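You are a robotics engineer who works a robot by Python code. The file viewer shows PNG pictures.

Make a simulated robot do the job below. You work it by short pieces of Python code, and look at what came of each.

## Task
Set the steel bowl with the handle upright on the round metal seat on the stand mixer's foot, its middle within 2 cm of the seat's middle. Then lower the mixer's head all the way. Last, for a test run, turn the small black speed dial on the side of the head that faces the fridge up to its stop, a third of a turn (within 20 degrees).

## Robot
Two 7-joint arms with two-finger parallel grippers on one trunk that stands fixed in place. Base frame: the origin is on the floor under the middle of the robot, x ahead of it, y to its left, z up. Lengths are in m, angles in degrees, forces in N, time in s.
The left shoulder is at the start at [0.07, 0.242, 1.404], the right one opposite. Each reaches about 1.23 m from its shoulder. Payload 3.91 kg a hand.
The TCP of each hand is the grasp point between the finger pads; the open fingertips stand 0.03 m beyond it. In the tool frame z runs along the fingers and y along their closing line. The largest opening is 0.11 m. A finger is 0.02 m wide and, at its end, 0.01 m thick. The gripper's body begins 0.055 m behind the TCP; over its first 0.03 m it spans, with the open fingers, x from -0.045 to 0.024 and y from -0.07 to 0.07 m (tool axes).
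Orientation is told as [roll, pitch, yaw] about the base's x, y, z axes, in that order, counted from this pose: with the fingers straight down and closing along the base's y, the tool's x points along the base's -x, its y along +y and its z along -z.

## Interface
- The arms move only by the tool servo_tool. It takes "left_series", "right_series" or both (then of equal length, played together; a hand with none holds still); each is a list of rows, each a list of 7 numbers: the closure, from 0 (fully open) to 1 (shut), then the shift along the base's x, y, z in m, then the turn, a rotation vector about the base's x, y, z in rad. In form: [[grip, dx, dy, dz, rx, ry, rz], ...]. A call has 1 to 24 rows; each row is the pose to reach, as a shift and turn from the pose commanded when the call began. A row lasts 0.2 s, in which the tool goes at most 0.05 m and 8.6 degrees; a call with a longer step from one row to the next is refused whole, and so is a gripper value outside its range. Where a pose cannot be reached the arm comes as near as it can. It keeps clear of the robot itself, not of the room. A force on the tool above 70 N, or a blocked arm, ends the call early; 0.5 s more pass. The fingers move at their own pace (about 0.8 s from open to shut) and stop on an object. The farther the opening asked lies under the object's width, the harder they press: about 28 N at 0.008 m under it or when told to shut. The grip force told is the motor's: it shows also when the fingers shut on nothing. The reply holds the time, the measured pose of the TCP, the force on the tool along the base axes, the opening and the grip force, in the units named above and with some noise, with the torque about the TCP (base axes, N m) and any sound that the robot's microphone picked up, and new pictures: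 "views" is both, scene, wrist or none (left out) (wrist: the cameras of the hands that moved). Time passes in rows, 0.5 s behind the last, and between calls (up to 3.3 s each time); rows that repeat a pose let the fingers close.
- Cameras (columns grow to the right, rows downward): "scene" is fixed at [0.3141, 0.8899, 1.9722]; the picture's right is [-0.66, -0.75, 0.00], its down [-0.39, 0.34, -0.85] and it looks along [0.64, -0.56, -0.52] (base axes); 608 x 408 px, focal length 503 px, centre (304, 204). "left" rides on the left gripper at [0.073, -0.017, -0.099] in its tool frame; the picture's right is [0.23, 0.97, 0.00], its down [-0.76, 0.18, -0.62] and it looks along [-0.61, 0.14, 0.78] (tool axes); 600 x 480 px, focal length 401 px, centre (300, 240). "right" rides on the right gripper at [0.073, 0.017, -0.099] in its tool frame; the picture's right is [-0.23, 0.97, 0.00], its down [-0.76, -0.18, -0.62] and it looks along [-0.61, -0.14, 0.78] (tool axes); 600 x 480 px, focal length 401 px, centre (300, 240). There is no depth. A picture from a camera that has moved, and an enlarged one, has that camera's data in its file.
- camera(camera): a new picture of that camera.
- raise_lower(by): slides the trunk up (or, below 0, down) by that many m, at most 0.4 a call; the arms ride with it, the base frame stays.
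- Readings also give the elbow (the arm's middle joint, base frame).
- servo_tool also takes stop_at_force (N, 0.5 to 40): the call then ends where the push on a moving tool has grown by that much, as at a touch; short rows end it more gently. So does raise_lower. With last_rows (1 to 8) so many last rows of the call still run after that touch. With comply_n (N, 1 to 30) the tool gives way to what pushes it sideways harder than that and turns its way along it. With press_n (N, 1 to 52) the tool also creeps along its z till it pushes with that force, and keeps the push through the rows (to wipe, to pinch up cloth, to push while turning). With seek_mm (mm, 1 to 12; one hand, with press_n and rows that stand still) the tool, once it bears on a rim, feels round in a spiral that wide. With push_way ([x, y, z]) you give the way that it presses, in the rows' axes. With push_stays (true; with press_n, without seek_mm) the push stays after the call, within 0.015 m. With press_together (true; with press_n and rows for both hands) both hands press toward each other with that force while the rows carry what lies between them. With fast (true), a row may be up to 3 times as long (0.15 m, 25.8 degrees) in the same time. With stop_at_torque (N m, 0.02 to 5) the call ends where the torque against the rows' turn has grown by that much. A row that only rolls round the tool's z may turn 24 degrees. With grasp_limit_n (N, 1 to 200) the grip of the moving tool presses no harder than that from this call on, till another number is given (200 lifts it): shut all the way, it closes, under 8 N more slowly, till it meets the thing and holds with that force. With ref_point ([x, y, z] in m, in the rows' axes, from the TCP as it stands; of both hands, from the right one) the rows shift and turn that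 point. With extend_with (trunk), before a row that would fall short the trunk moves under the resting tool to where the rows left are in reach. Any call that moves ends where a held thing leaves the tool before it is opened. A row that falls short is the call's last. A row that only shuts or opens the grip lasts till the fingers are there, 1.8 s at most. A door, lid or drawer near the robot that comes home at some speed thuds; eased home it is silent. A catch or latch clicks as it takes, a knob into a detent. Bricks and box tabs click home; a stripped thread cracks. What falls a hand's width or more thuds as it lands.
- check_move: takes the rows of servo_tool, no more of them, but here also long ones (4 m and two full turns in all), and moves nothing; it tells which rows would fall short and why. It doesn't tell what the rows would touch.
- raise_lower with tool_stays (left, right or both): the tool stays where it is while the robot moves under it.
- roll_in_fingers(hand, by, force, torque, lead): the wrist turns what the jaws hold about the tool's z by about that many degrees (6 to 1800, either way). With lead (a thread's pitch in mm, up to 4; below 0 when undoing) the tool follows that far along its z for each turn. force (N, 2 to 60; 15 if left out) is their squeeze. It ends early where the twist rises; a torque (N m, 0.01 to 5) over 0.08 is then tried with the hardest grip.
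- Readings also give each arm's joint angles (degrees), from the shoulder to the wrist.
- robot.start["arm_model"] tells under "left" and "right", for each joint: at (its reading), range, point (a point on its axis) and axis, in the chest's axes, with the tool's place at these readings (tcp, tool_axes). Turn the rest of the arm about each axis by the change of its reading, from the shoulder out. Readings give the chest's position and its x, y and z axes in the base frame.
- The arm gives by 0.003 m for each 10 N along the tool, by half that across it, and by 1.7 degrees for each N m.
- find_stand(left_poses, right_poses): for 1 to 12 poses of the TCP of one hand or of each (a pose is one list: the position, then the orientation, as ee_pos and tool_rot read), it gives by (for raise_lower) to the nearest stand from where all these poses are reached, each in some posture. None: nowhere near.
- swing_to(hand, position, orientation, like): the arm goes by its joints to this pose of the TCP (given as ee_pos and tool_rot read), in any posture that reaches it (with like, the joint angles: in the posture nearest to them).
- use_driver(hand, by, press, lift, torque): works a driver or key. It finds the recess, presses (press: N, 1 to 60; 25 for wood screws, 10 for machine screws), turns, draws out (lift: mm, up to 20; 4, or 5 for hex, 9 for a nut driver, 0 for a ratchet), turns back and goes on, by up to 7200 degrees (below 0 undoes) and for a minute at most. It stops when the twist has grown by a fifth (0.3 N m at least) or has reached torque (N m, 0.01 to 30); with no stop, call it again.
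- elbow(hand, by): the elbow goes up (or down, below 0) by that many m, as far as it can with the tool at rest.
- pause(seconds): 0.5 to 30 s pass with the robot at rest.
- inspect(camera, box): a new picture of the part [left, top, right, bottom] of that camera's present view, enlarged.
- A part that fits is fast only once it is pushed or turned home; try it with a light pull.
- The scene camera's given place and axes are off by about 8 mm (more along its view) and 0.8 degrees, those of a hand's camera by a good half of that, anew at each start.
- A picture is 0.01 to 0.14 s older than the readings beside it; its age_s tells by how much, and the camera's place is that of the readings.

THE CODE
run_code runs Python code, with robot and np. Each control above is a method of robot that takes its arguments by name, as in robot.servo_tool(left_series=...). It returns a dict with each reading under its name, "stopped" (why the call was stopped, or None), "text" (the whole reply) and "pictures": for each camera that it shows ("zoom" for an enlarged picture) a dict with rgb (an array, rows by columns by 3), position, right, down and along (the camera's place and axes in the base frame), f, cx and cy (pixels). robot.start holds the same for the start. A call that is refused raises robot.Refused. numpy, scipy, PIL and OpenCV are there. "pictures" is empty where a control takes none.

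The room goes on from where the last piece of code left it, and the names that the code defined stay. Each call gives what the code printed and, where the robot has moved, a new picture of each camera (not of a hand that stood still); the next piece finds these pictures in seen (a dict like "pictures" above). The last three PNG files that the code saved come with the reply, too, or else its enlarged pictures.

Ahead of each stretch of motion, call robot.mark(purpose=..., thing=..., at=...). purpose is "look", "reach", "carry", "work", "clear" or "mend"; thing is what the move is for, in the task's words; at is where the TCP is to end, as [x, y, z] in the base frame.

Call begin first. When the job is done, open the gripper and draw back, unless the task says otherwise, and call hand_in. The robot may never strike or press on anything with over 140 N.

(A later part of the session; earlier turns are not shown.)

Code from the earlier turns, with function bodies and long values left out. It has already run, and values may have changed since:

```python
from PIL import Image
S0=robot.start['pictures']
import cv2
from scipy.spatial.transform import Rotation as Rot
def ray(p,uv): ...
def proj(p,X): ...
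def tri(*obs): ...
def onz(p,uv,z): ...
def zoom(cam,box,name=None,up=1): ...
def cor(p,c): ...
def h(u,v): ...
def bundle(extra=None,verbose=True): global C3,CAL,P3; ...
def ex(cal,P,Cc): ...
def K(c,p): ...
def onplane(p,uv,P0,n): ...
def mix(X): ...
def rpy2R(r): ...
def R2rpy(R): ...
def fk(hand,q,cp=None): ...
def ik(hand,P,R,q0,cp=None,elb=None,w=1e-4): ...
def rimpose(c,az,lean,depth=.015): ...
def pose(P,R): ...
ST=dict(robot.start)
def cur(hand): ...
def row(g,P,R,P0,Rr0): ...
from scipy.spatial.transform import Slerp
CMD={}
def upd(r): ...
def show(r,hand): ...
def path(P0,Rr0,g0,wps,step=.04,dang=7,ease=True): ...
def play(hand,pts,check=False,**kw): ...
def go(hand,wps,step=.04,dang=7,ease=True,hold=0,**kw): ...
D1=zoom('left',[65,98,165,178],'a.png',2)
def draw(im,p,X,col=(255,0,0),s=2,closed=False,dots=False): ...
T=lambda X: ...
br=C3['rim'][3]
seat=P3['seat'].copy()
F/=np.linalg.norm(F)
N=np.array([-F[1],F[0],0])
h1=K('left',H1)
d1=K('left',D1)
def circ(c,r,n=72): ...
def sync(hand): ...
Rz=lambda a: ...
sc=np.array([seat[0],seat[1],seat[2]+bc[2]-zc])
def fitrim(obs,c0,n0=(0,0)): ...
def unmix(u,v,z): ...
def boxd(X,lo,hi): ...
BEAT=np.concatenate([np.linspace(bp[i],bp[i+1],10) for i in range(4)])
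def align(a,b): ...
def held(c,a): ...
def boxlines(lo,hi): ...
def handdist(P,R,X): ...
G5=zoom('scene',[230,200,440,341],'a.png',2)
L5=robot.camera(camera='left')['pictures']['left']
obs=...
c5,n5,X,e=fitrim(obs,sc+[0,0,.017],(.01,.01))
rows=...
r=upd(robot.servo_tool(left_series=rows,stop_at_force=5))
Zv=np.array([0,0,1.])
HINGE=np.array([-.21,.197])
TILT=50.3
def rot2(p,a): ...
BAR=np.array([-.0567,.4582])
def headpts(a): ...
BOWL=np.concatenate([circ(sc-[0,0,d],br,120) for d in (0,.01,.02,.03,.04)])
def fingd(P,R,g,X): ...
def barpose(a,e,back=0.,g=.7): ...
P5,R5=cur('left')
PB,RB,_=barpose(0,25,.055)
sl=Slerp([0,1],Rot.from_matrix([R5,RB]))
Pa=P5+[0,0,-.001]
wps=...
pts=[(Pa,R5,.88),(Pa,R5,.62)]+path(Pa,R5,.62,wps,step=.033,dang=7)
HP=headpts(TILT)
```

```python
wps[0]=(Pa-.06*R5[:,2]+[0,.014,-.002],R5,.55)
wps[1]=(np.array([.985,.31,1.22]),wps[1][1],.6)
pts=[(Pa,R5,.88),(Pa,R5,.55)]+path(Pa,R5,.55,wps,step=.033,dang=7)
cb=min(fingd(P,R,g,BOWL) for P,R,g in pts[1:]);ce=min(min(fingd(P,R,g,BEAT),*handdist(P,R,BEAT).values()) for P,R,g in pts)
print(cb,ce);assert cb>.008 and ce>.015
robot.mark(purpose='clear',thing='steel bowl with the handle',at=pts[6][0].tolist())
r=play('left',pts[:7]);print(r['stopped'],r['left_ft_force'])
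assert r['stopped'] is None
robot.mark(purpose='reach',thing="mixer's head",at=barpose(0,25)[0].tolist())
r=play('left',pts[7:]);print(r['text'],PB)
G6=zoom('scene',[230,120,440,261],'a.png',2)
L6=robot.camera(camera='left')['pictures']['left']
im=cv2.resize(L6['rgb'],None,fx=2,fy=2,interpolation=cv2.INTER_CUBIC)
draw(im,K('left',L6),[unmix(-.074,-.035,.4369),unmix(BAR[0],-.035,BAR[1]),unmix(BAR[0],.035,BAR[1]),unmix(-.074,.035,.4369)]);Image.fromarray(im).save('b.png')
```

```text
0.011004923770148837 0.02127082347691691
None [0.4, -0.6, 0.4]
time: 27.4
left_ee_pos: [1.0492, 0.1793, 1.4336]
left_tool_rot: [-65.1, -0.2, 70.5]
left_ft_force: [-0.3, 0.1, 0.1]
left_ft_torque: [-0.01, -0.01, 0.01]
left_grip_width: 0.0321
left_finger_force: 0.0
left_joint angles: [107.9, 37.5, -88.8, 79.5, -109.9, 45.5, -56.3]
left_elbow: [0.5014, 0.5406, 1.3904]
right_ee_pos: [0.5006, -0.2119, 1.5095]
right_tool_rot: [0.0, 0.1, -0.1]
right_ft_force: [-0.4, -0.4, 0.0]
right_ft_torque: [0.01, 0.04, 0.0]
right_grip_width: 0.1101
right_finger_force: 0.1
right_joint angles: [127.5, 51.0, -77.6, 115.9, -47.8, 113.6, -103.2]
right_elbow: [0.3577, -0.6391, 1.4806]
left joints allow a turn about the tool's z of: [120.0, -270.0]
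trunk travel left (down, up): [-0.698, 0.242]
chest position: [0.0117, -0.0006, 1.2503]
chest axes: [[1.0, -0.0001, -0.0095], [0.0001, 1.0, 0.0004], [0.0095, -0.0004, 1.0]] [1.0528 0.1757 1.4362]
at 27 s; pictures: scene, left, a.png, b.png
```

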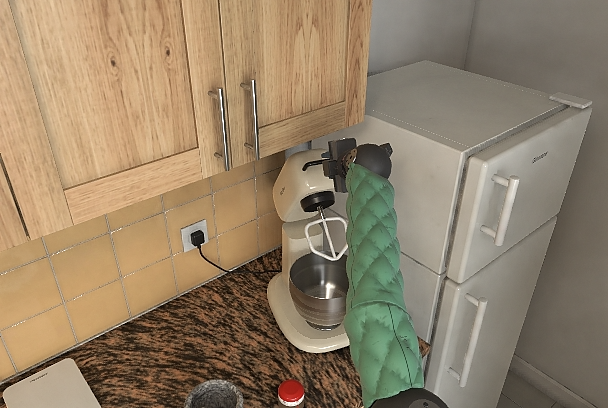

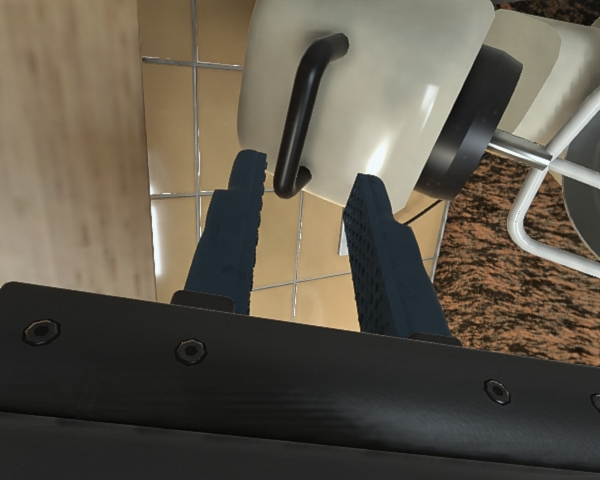

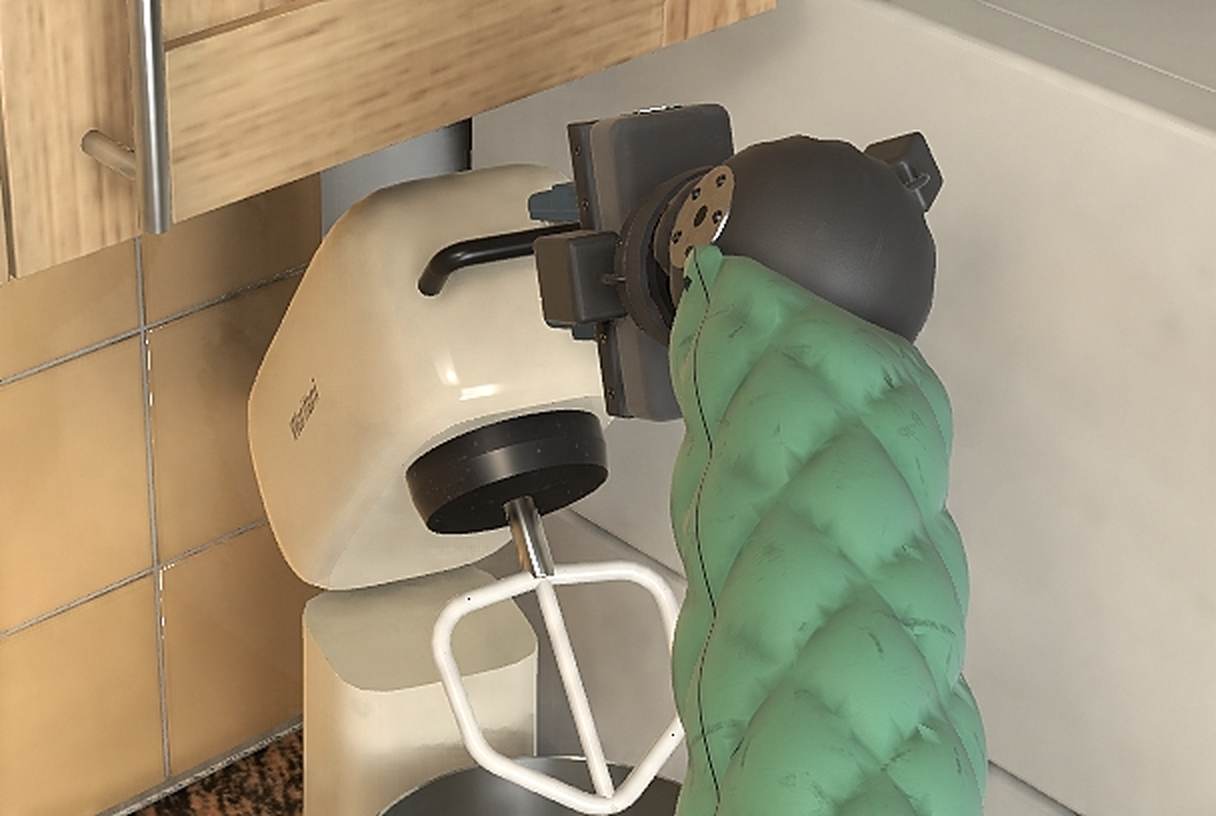

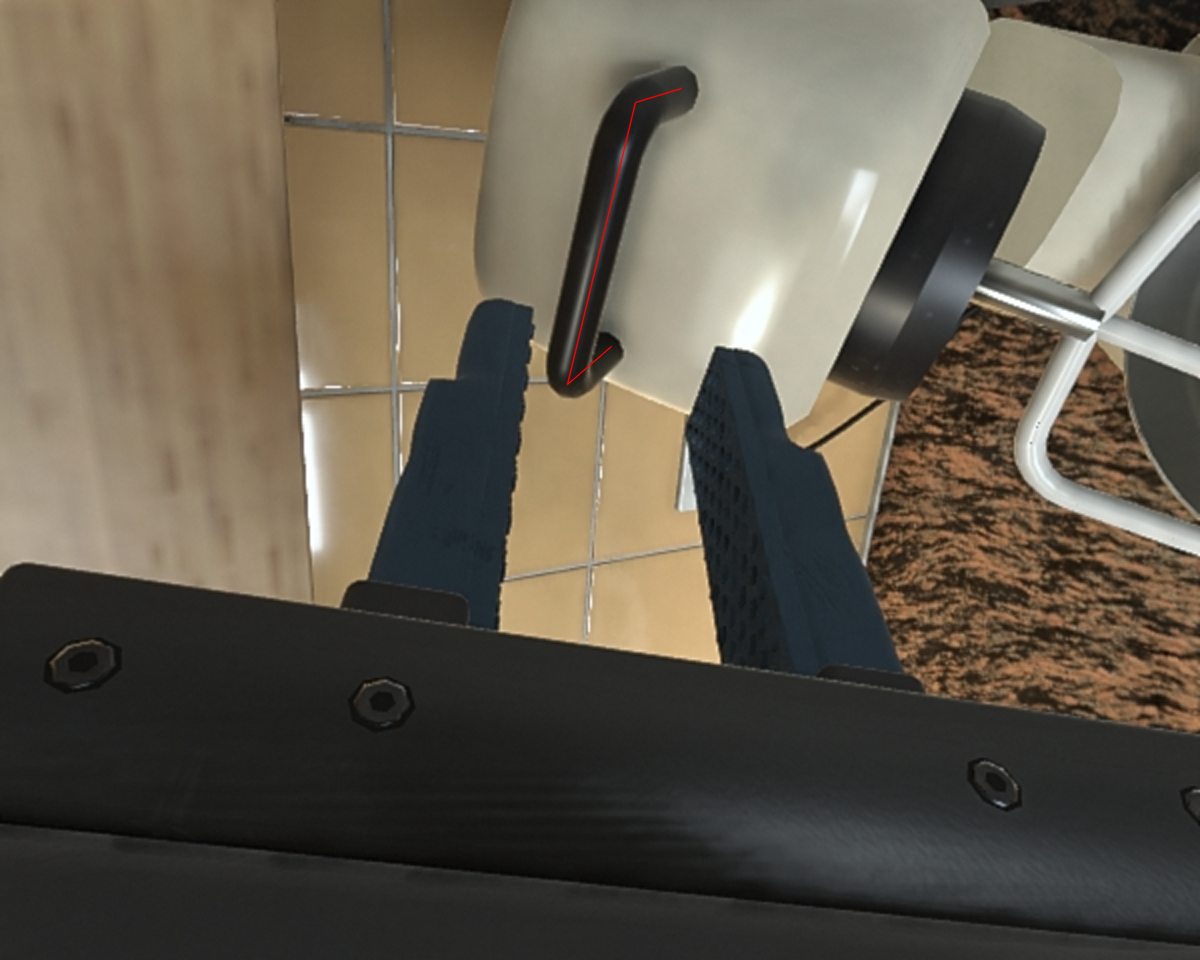

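```python
G7=zoom('scene',[245,240,410,351],None)
im=cv2.resize(G7['rgb'],None,fx=2,fy=2,interpolation=cv2.INTER_CUBIC)
draw(im,K('scene',G7),circ(sc,br),dots=True);draw(im,K('scene',G7),circ(seat,.055,40),(0,255,0),dots=True);Image.fromarray(im).save('a.png')
```

```text
at 27 s; pictures: a.png
```

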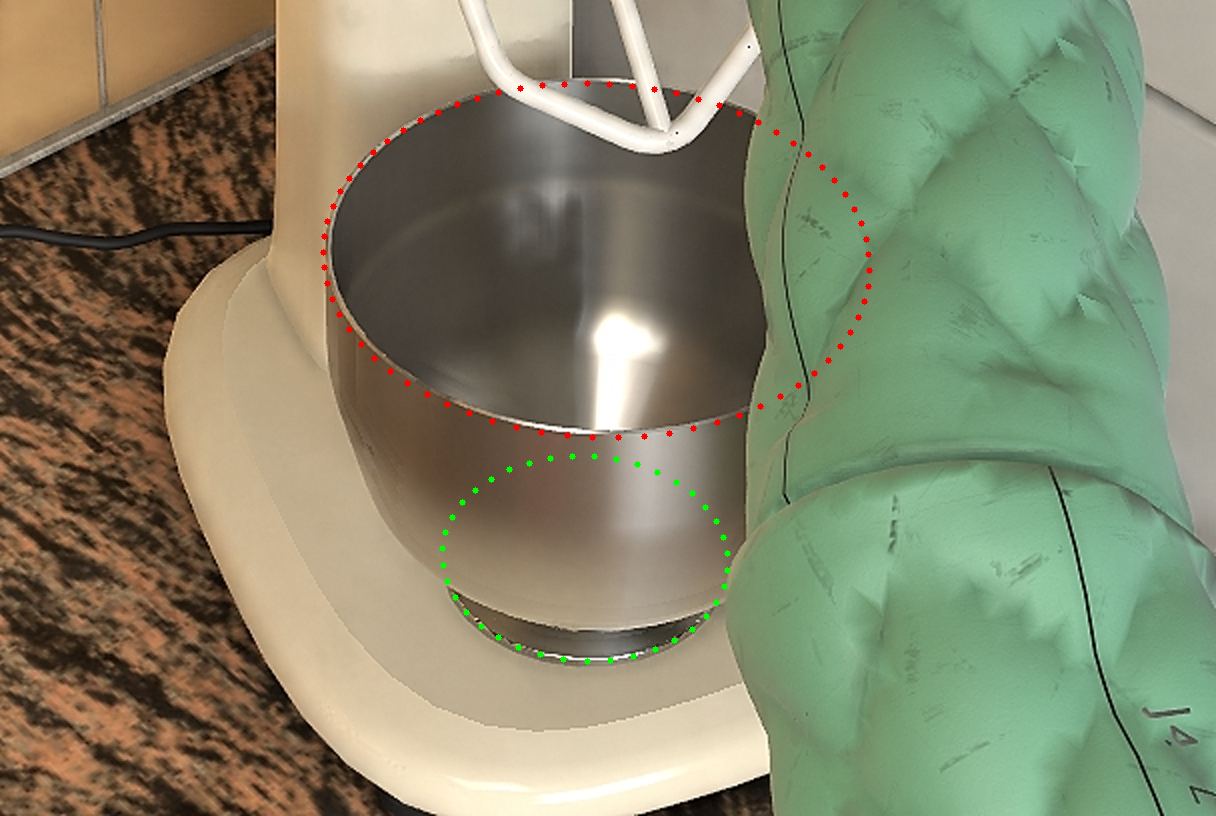

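```python
sync('left')
P,R,_=barpose(0,25,-.002)
pts=path(*CMD['left'],[(barpose(0,25,.025)[0],R,.72),(P,R,.78)],step=.018)+[(P,R,1.)]
r=play('left',pts,grasp_limit_n=16);print(r['text'],P)
```

```text
time: 29.9
left_ee_pos: [1.1034, 0.1552, 1.4126]
left_tool_rot: [-65.0, -0.1, 70.2]
left_ft_force: [-3.7, -1.4, -0.7]
left_ft_torque: [0.26, 0.0, -0.15]
left_grip_width: 0.0111
left_finger_force: 13.2
left_joint angles: [106.0, 31.9, -89.4, 70.3, -107.5, 42.4, -60.7]
left_elbow: [0.5283, 0.4954, 1.3862]
right_ee_pos: [0.5, -0.211, 1.5101]
right_tool_rot: [0.0, 0.1, -0.1]
right_ft_force: [0.6, -0.4, -0.3]
right_ft_torque: [0.02, 0.01, 0.01]
right_grip_width: 0.1101
right_finger_force: 0.0
right_joint angles: [127.5, 51.0, -77.6, 116.0, -47.8, 113.6, -103.1]
right_elbow: [0.3587, -0.6401, 1.4847]
left joints allow a turn about the tool's z of: [110.0, -270.0]
trunk travel left (down, up): [-0.698, 0.242]
chest position: [0.0131, -0.001, 1.2506]
chest axes: [[1.0, 0.0, -0.01], [0.0001, 1.0, 0.0009], [0.01, -0.0009, 0.9999]] [1.1015 0.1585 1.4121]
at 30 s; pictures: scene, left
```

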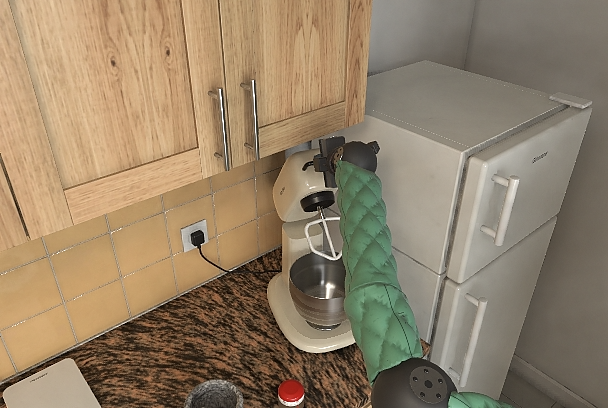

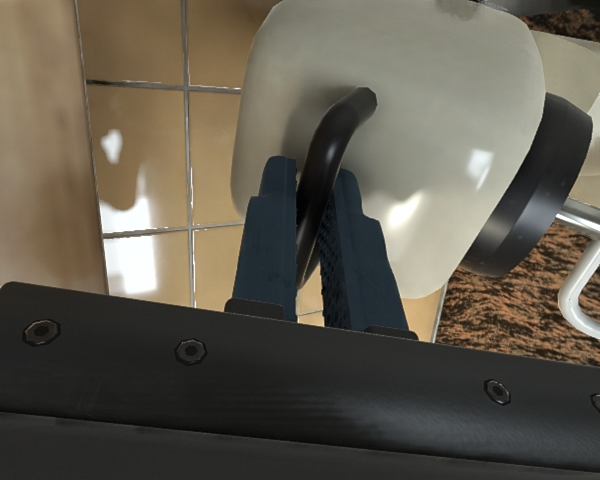

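```python
L7=r['pictures'].get('left') or seen['left']
robot.mark(purpose='work',thing="mixer's head",at=barpose(TILT,3,-.002)[0].tolist())
pts=[barpose(a,25-.42*a,-.002,1.) for a in (1,3,6,9,12,15,18,20)]
r=play('left',pts,stop_at_force=25);print(r['text'],pts[-1][0])
G8=zoom('scene',[245,140,440,271],'a.png',2)
```

```text
time: 34.9
left_ee_pos: [1.027, 0.1835, 1.3453]
left_tool_rot: [-73.5, -0.2, 70.6]
left_ft_force: [-1.9, -2.4, 1.2]
left_ft_torque: [0.25, -0.19, 0.02]
left_grip_width: 0.011
left_finger_force: 13.9
left_joint angles: [100.3, 43.1, -88.4, 90.1, -131.2, 37.2, -39.7]
left_elbow: [0.485, 0.5875, 1.3259]
right_ee_pos: [0.4998, -0.2108, 1.5102]
right_tool_rot: [0.0, 0.1, -0.1]
right_ft_force: [0.4, -0.3, -1.1]
right_ft_torque: [0.01, 0.03, -0.02]
right_grip_width: 0.1101
right_finger_force: 0.1
right_joint angles: [127.4, 51.0, -77.6, 115.9, -47.9, 113.6, -103.2]
right_elbow: [0.3581, -0.6384, 1.4814]
left joints allow a turn about the tool's z of: [200.0, -270.0]
trunk travel left (down, up): [-0.698, 0.242]
chest position: [0.0109, -0.0008, 1.2509]
chest axes: [[1.0, -0.0001, -0.0087], [0.0001, 1.0, 0.0007], [0.0087, -0.0007, 1.0]] [1.0252 0.1854 1.3417]
at 35 s; pictures: scene, left, a.png
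```

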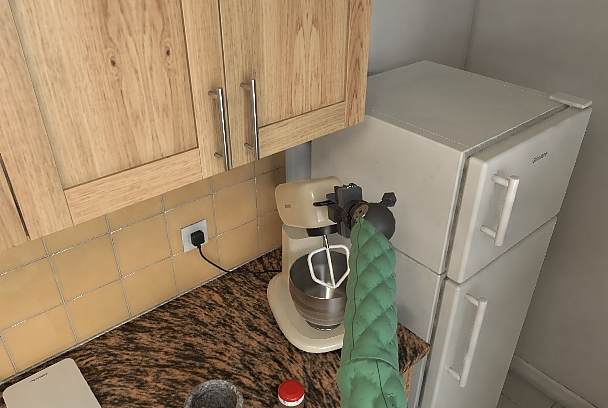

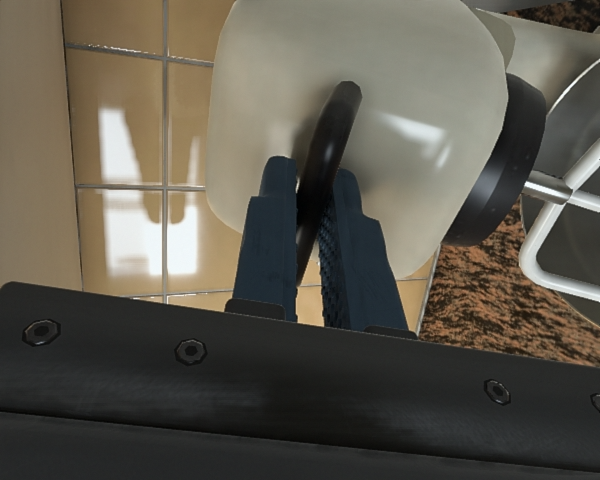

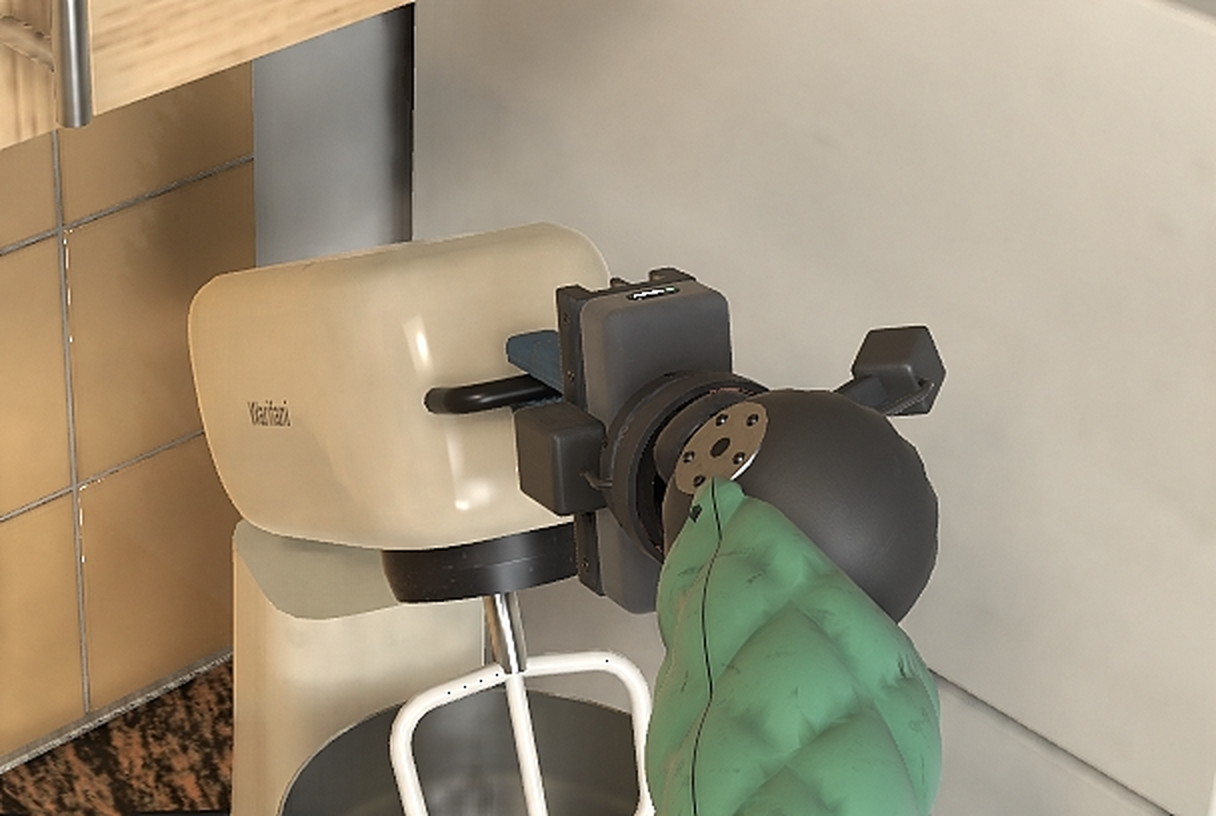

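```python
g8=K('scene',G8);g6=K('scene',G6)
pa=[mix(onplane(g6,h(*a),seat+v*N,N))[[0,2]] for a,v in [((543,580),0),((520,501),0),((429,288),-.0346)]]
pb=[mix(onplane(g8,h(*a),seat+v*N,N))[[0,2]] for a,v in [((515,674),0),((502,595),0),((431,403),-.0346)]]
print(np.array(pa),np.array(pb),rot2(np.array(pa),-20))
pts=[barpose(a,25-.42*a,-.002,1.) for a in (21,23,26,29,32,35,38,41,44,46,48,49,50,51,52,53,54)]
print(play('left',pts,check=True))
q=np.array(ST['left_joint angles'])
for P,R,g in pts: q,e=ik('left',P,R,q,ST['chest position'])
print(q)
P,R=cur('left');im=cv2.resize(G8['rgb'],None,fx=2,fy=2,interpolation=cv2.INTER_CUBIC)
for b_ in [([-.019,-.06,-.085],[.019,.06,-.05]),([-.046,-.018,-.085],[-.02,.018,-.055]),([.062,-.036,-.125],[.10,-.002,-.09])]:
    for l in boxlines(*b_): draw(im,g8,l@R.T+P,(255,255,0))
c=P-.19*R[:,2];t=np.linspace(0,2*np.pi,60)[:,None]
draw(im,g8,c+.055*(np.cos(t)*g8['right']+np.sin(t)*g8['down']))
Image.fromarray(im).save('a.png')
```

```text
[[-0.0241  0.3096]
 [-0.0519  0.3342]
 [-0.0754  0.4356]] [[ 0.0055  0.2415]
 [-0.0103  0.271 ]
 [-0.0067  0.3739]] [[ 0.0032  0.2392]
 [-0.0145  0.2719]
 [-0.002   0.3752]]
('every row is in reach', 17)
[  52.4849   41.2233  -44.9204  101.6729 -164.       34.1823  -45.2498]
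at 35 s; pictures: scene, a.png
```

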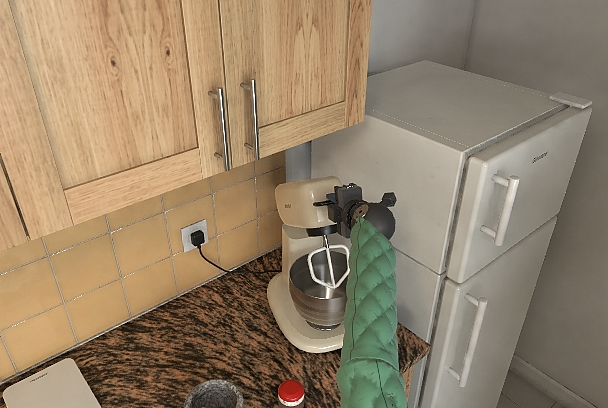

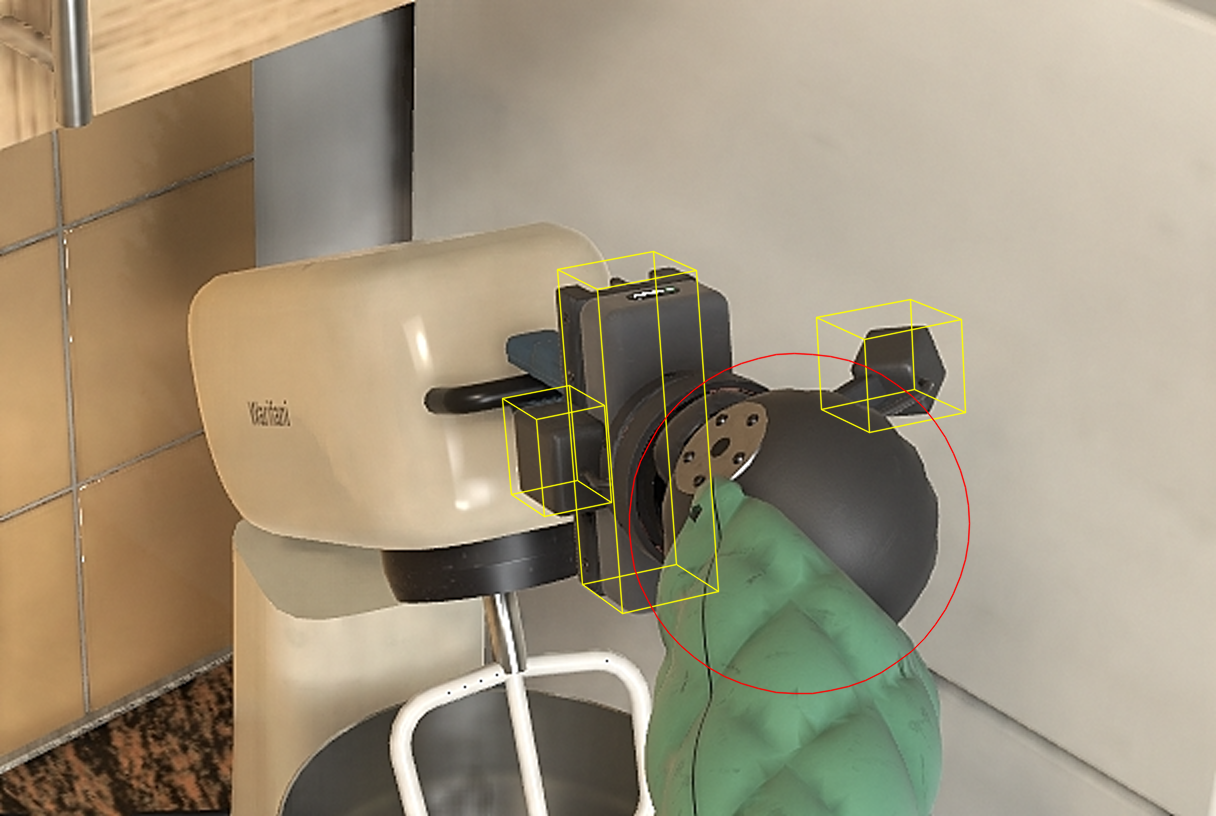

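```python
pts=[barpose(a,16.6-.05*(a-20),-.002,1.) for a in (21,23,26,29,32,35,38,41,44,46,48,49,50,51,52,53,54)]
assert play('left',pts,check=True)[0].startswith('every')
r=play('left',pts,stop_at_force=14);print(r['text'],barpose(TILT,15,-.002)[0])
G9=zoom('scene',[235,180,430,311],'a.png',2)
```

```text
time: 42.4
left_ee_pos: [0.9628, 0.2057, 1.1992]
left_tool_rot: [-75.3, 0.4, 70.3]
left_ft_force: [-2.5, -1.7, 2.0]
left_ft_torque: [-0.09, 0.0, 0.06]
left_grip_width: 0.011
left_finger_force: 14.6
left_joint angles: [86.2, 50.6, -84.5, 102.4, -152.4, 36.0, -25.9]
left_elbow: [0.4425, 0.6344, 1.2298]
right_ee_pos: [0.5008, -0.2106, 1.5097]
right_tool_rot: [0.0, 0.1, -0.1]
right_ft_force: [0.4, 0.4, 0.3]
right_ft_torque: [-0.05, -0.01, 0.02]
right_grip_width: 0.1101
right_finger_force: 0.0
right_joint angles: [127.3, 50.9, -77.7, 115.8, -48.0, 113.6, -103.3]
right_elbow: [0.3584, -0.6392, 1.4817]
left joints allow a turn about the tool's z of: [170.0, -290.0]
trunk travel left (down, up): [-0.697, 0.243]
chest position: [0.0097, -0.0, 1.251]
chest axes: [[1.0, 0.0001, -0.0082], [-0.0001, 1.0, 0.0], [0.0082, 0.0, 1.0]]
heard: click
stopped in row 16 (left hand): the force on the tool changed by as much as was asked; the commanded pose now lies on the row's line, as far along as the tool got [0.9634 0.2073 1.1972]
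at 42 s; pictures: scene, left, a.png
```

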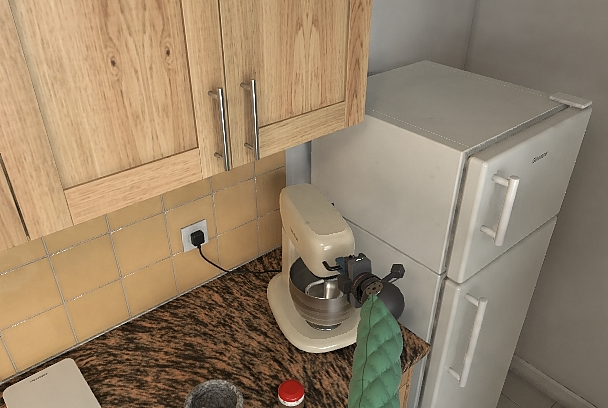

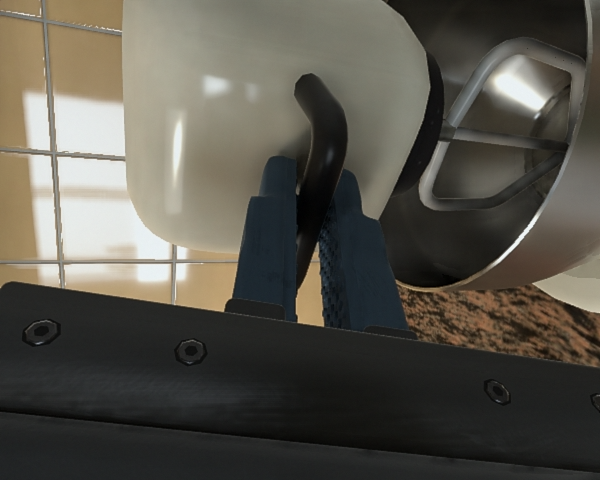

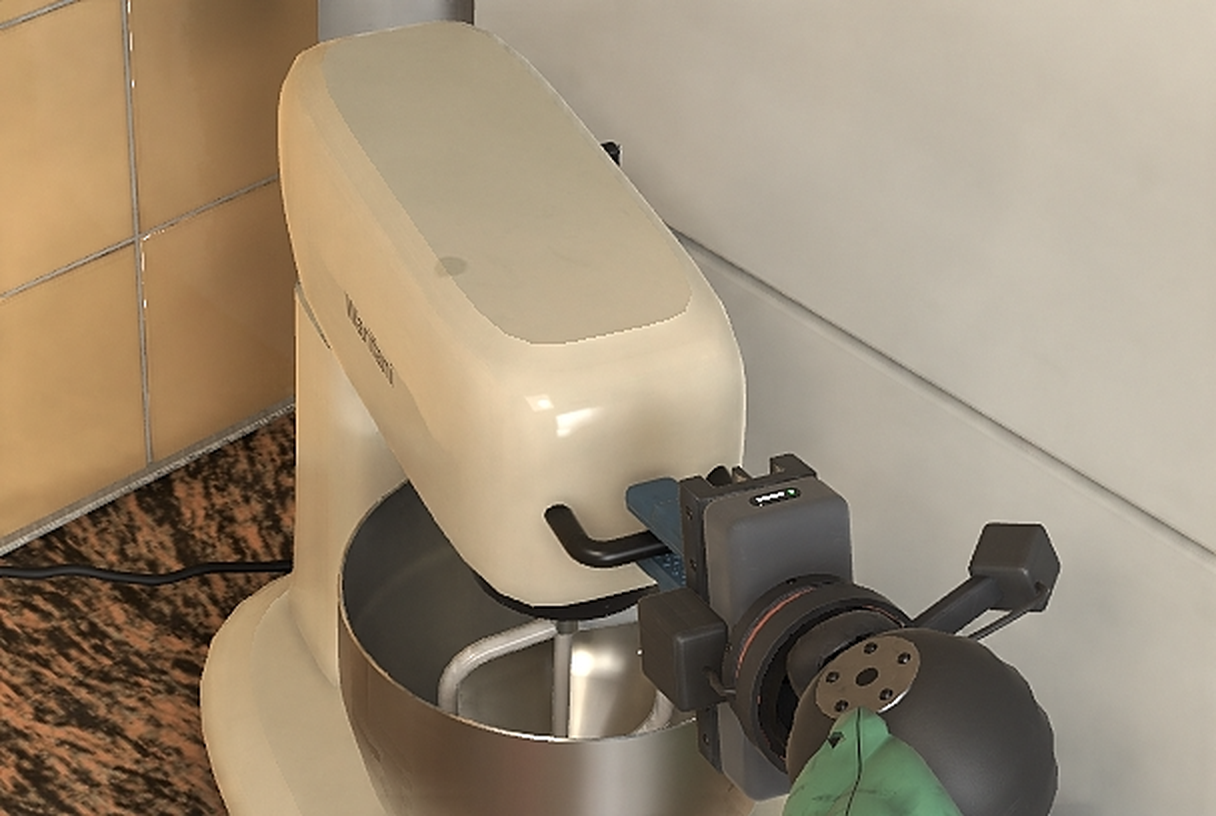

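```python
g9=K('scene',G9)
L9=robot.camera(camera='left')['pictures']['left'];l9=K('left',L9)
print('shaft',mix(onplane(l9,(447,133),seat,N)),mix(onplane(l9,(560,145),seat,N)),mix(tri((l9,(452,133)),(g9,h(566,632)))[0]))
print('top edge at z=.30',[mix(onz(g9,h(*a),seat[2]+.30)) for a in [(330,90),(400,205),(490,318),(560,344),(685,310),(690,275),(600,160),(520,55),(440,22)]])
for v in (.08,.085,.089): print(v,mix(onplane(g9,h(618,145),seat+v*N,N)))
for u in (-.13,-.15,-.17,-.19,-.21):
    print(u,[np.append(rot2(m[[0,2]],-50),m[1]) for m in [mix(onplane(d1,h(*a),seat+u*F,F)) for a in [(422,487),(362,366),(317,566),(366,395)]]])
D2=zoom('scene',[310,187,358,219],'a.png',1.5)
D3=zoom('scene',[262,205,337,255],'b.png',1.5)
im=np.clip((D1['rgb']/255.)**.5*255,0,255).astype(np.uint8)[130:350,120:340]
Image.fromarray(im).resize((880,880),Image.LANCZOS).save('c.png')
```

```text
shaft [ 0.0061 -0.      0.135 ] [0.0007 0.     0.0352] [ 0.0032 -0.0008  0.1287]
top edge at z=.30 [array([-0.1918, -0.0379,  0.3   ]), array([-0.0919, -0.0417,  0.3   ]), array([-0.0012, -0.037 ,  0.3   ]), array([ 0.0252, -0.0177,  0.3   ]), array([0.0212, 0.0386, 0.3   ]), array([-0.0008,  0.0511,  0.3   ]), array([-0.095,  0.052,  0.3  ]), array([-0.1907,  0.0539,  0.3   ]), array([-0.2321,  0.0306,  0.3   ])]
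0.08 [-0.137   0.08    0.2771]
0.085 [-0.1477  0.085   0.2698]
0.089 [-0.1562  0.089   0.2639]
-0.13 [array([-0.0833,  0.1989,  0.0772]), array([-0.0929,  0.1909,  0.0866]), array([-0.0731,  0.2074,  0.0859]), array([-0.0903,  0.193 ,  0.0854])]
-0.15 [array([-0.1011,  0.2101,  0.0776]), array([-0.1109,  0.2018,  0.0872]), array([-0.0906,  0.2189,  0.0866]), array([-0.1083,  0.204 ,  0.086 ])]
-0.17 [array([-0.1189,  0.2213,  0.078 ]), array([-0.129 ,  0.2128,  0.0879]), array([-0.108 ,  0.2304,  0.0872]), array([-0.1262,  0.2151,  0.0867])]
-0.19 [array([-0.1366,  0.2325,  0.0784]), array([-0.1471,  0.2237,  0.0886]), array([-0.1255,  0.2418,  0.0879]), array([-0.1442,  0.2261,  0.0874])]
-0.21 [array([-0.1544,  0.2437,  0.0788]), array([-0.1651,  0.2347,  0.0893]), array([-0.1429,  0.2533,  0.0886]), array([-0.1622,  0.2371,  0.088 ])]
at 42 s; pictures: a.png, b.png, c.png
```

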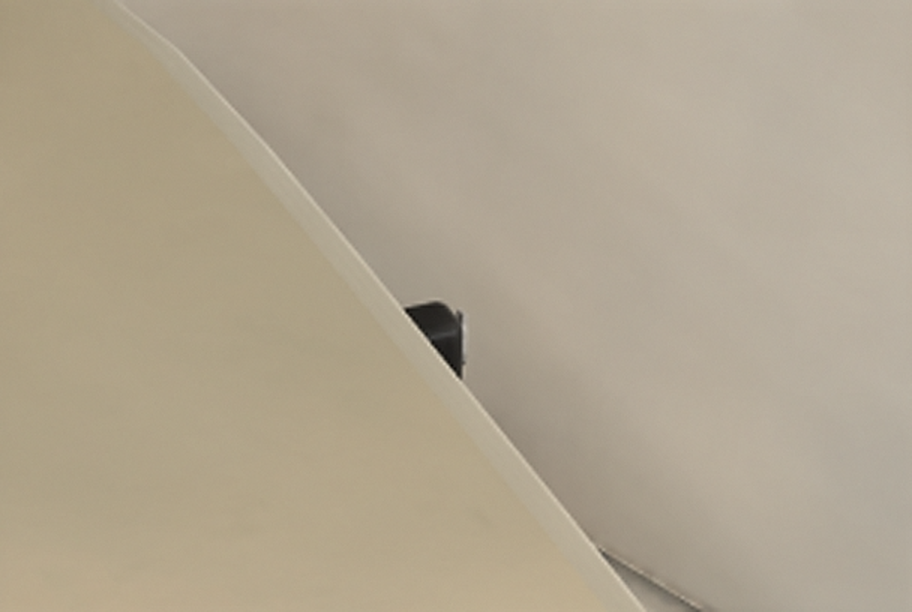

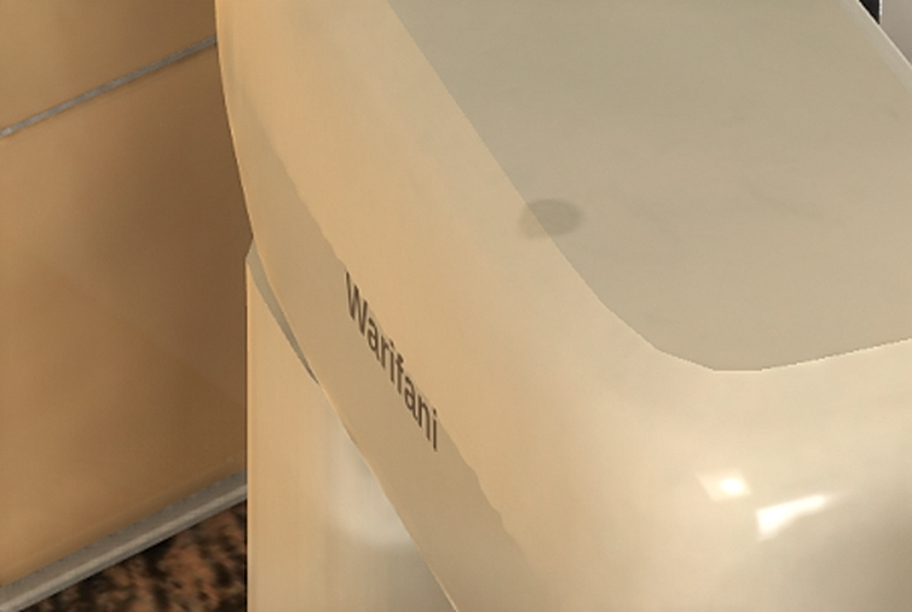

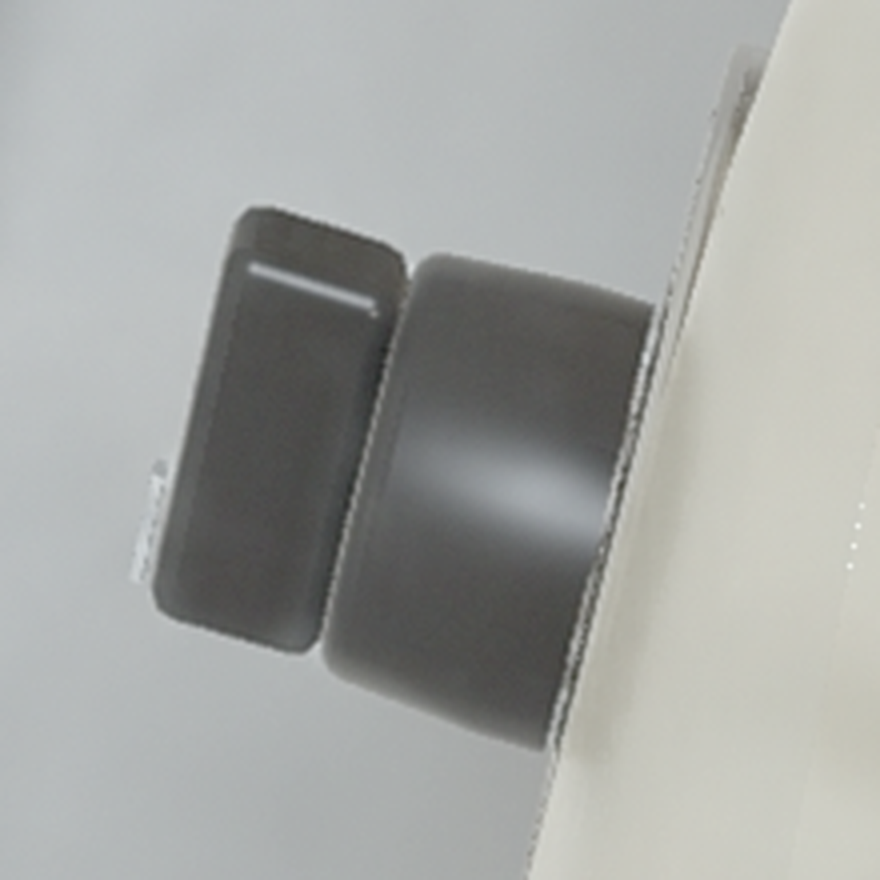

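```python
Image.fromarray(S0['left']['rgb'][:240,:240]).resize((960,960),Image.LANCZOS).save('a.png')
FR=zoom('scene',[400,130,590,320],'b.png',2)
def plane2(p,a,b):
    o,d1_=ray(p,a);n=np.cross(d1_,ray(p,b)[1]);n/=np.linalg.norm(n);return n,n@o
def isect(pl,ax,val):
    Am=np.array([p[0] for p in pl]+[np.eye(3)[ax]]);bm=np.array([p[1] for p in pl]+[val]);return np.linalg.lstsq(Am,bm,rcond=None)[0]
print('back edge',[isect([plane2(h1,h(302,0),h(100,790)),plane2(g8,h(413,10),h(412,238))],2,z) for z in (1.15,1.25)])
```

```text
back edge [array([ 1.4143, -0.0817,  1.15  ]), array([ 1.4148, -0.0812,  1.25  ])]
at 42 s; pictures: a.png, b.png
```

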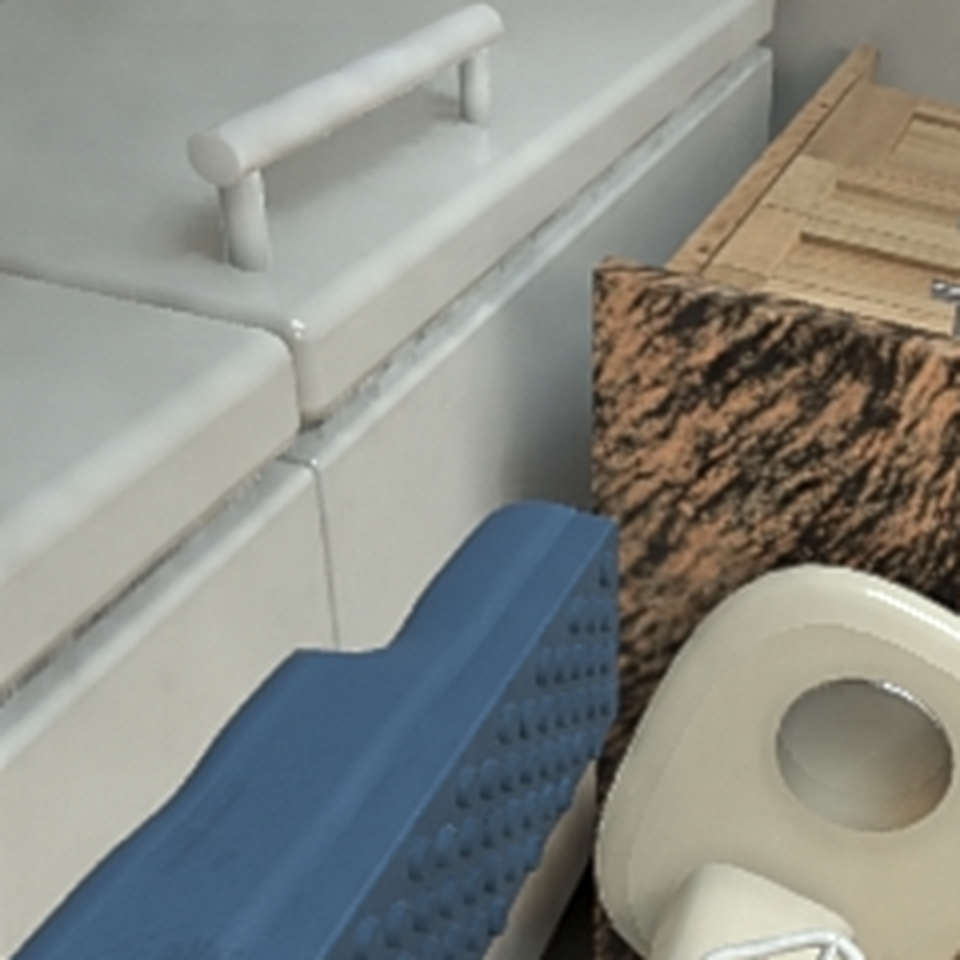

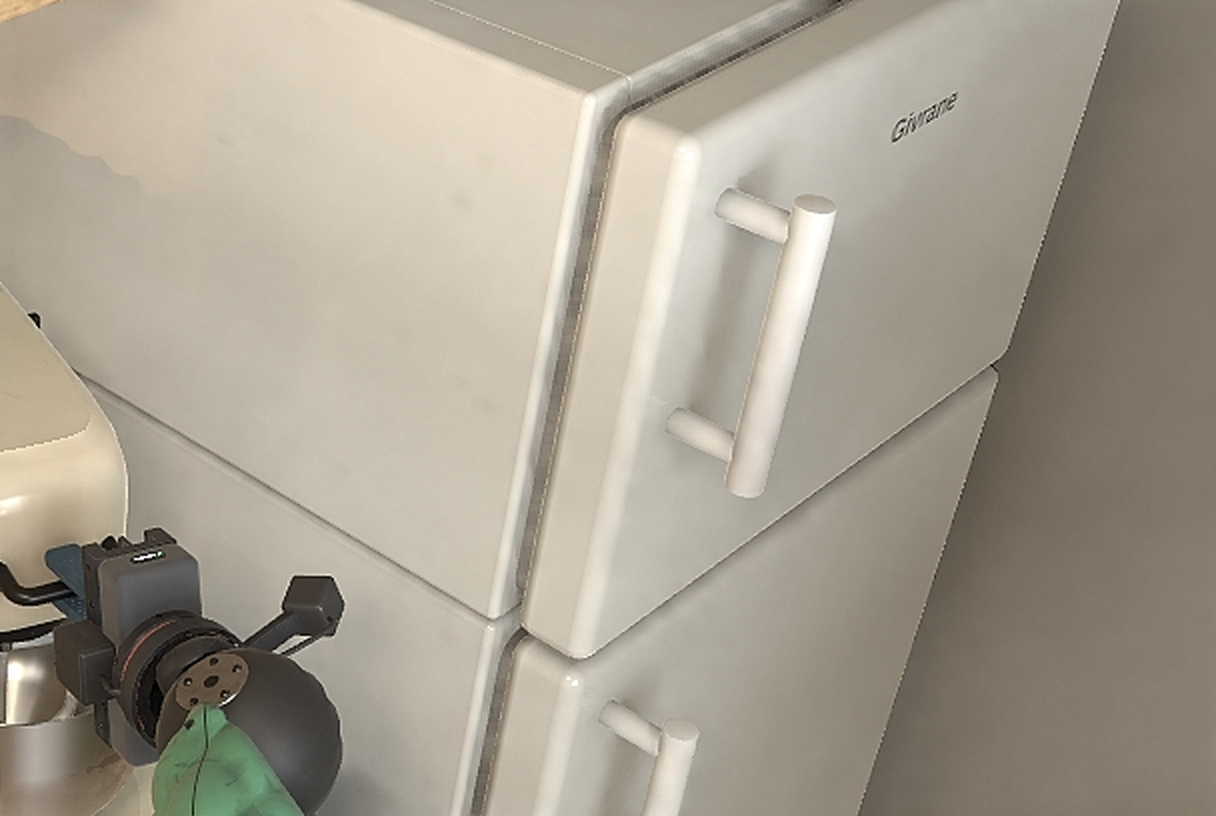

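```python
fr=K('scene',FR);l0=K('left',S0['left'])
print('seam front',tri((fr,h(492,620)),(l0,(314/4,464/4))))
print('seam line',[isect([plane2(fr,h(85,375),h(480,616)),plane2(l0,(320/4,490/4),(338/4,645/4))],0,x) for x in (.88,.95)])
P,R=cur('left')
# camera cube: corners as seen in two scene pictures
ca=np.array([[.23,.97,0],[-.76,.18,-.62],[-.61,.14,.78]]);cc=np.array([.073,-.017,-.099])
CUBE=np.array([[x,y,z] for x in (-.011,.011) for y in (-.011,.011) for z in (-.022,0)])@ca+cc
GC=zoom('scene',[325,240,420,304],None);gc=K('scene',GC)
im=cv2.resize(GC['rgb'],None,fx=2,fy=2,interpolation=cv2.INTER_CUBIC)
for l in boxlines([-.011,-.011,-.022],[.011,.011,0]): draw(im,gc,(l@ca+cc)@R.T+P,(255,255,0))
for b_ in [([-.021,-.056,-.085],[.024,.056,-.05]),([-.045,-.018,-.085],[-.02,.018,-.058])]:
    for l in boxlines(*b_): draw(im,gc,l@R.T+P,(0,255,0))
Image.fromarray(im).save('a.png')
```

```text
seam front (array([ 0.8745, -0.0783,  1.081 ]), [0.0014072704020909959, 0.0014072704020906808])
seam line [array([ 0.88  , -0.0776,  1.0794]), array([ 0.95  , -0.077 ,  1.0804])]
at 42 s; pictures: a.png
```

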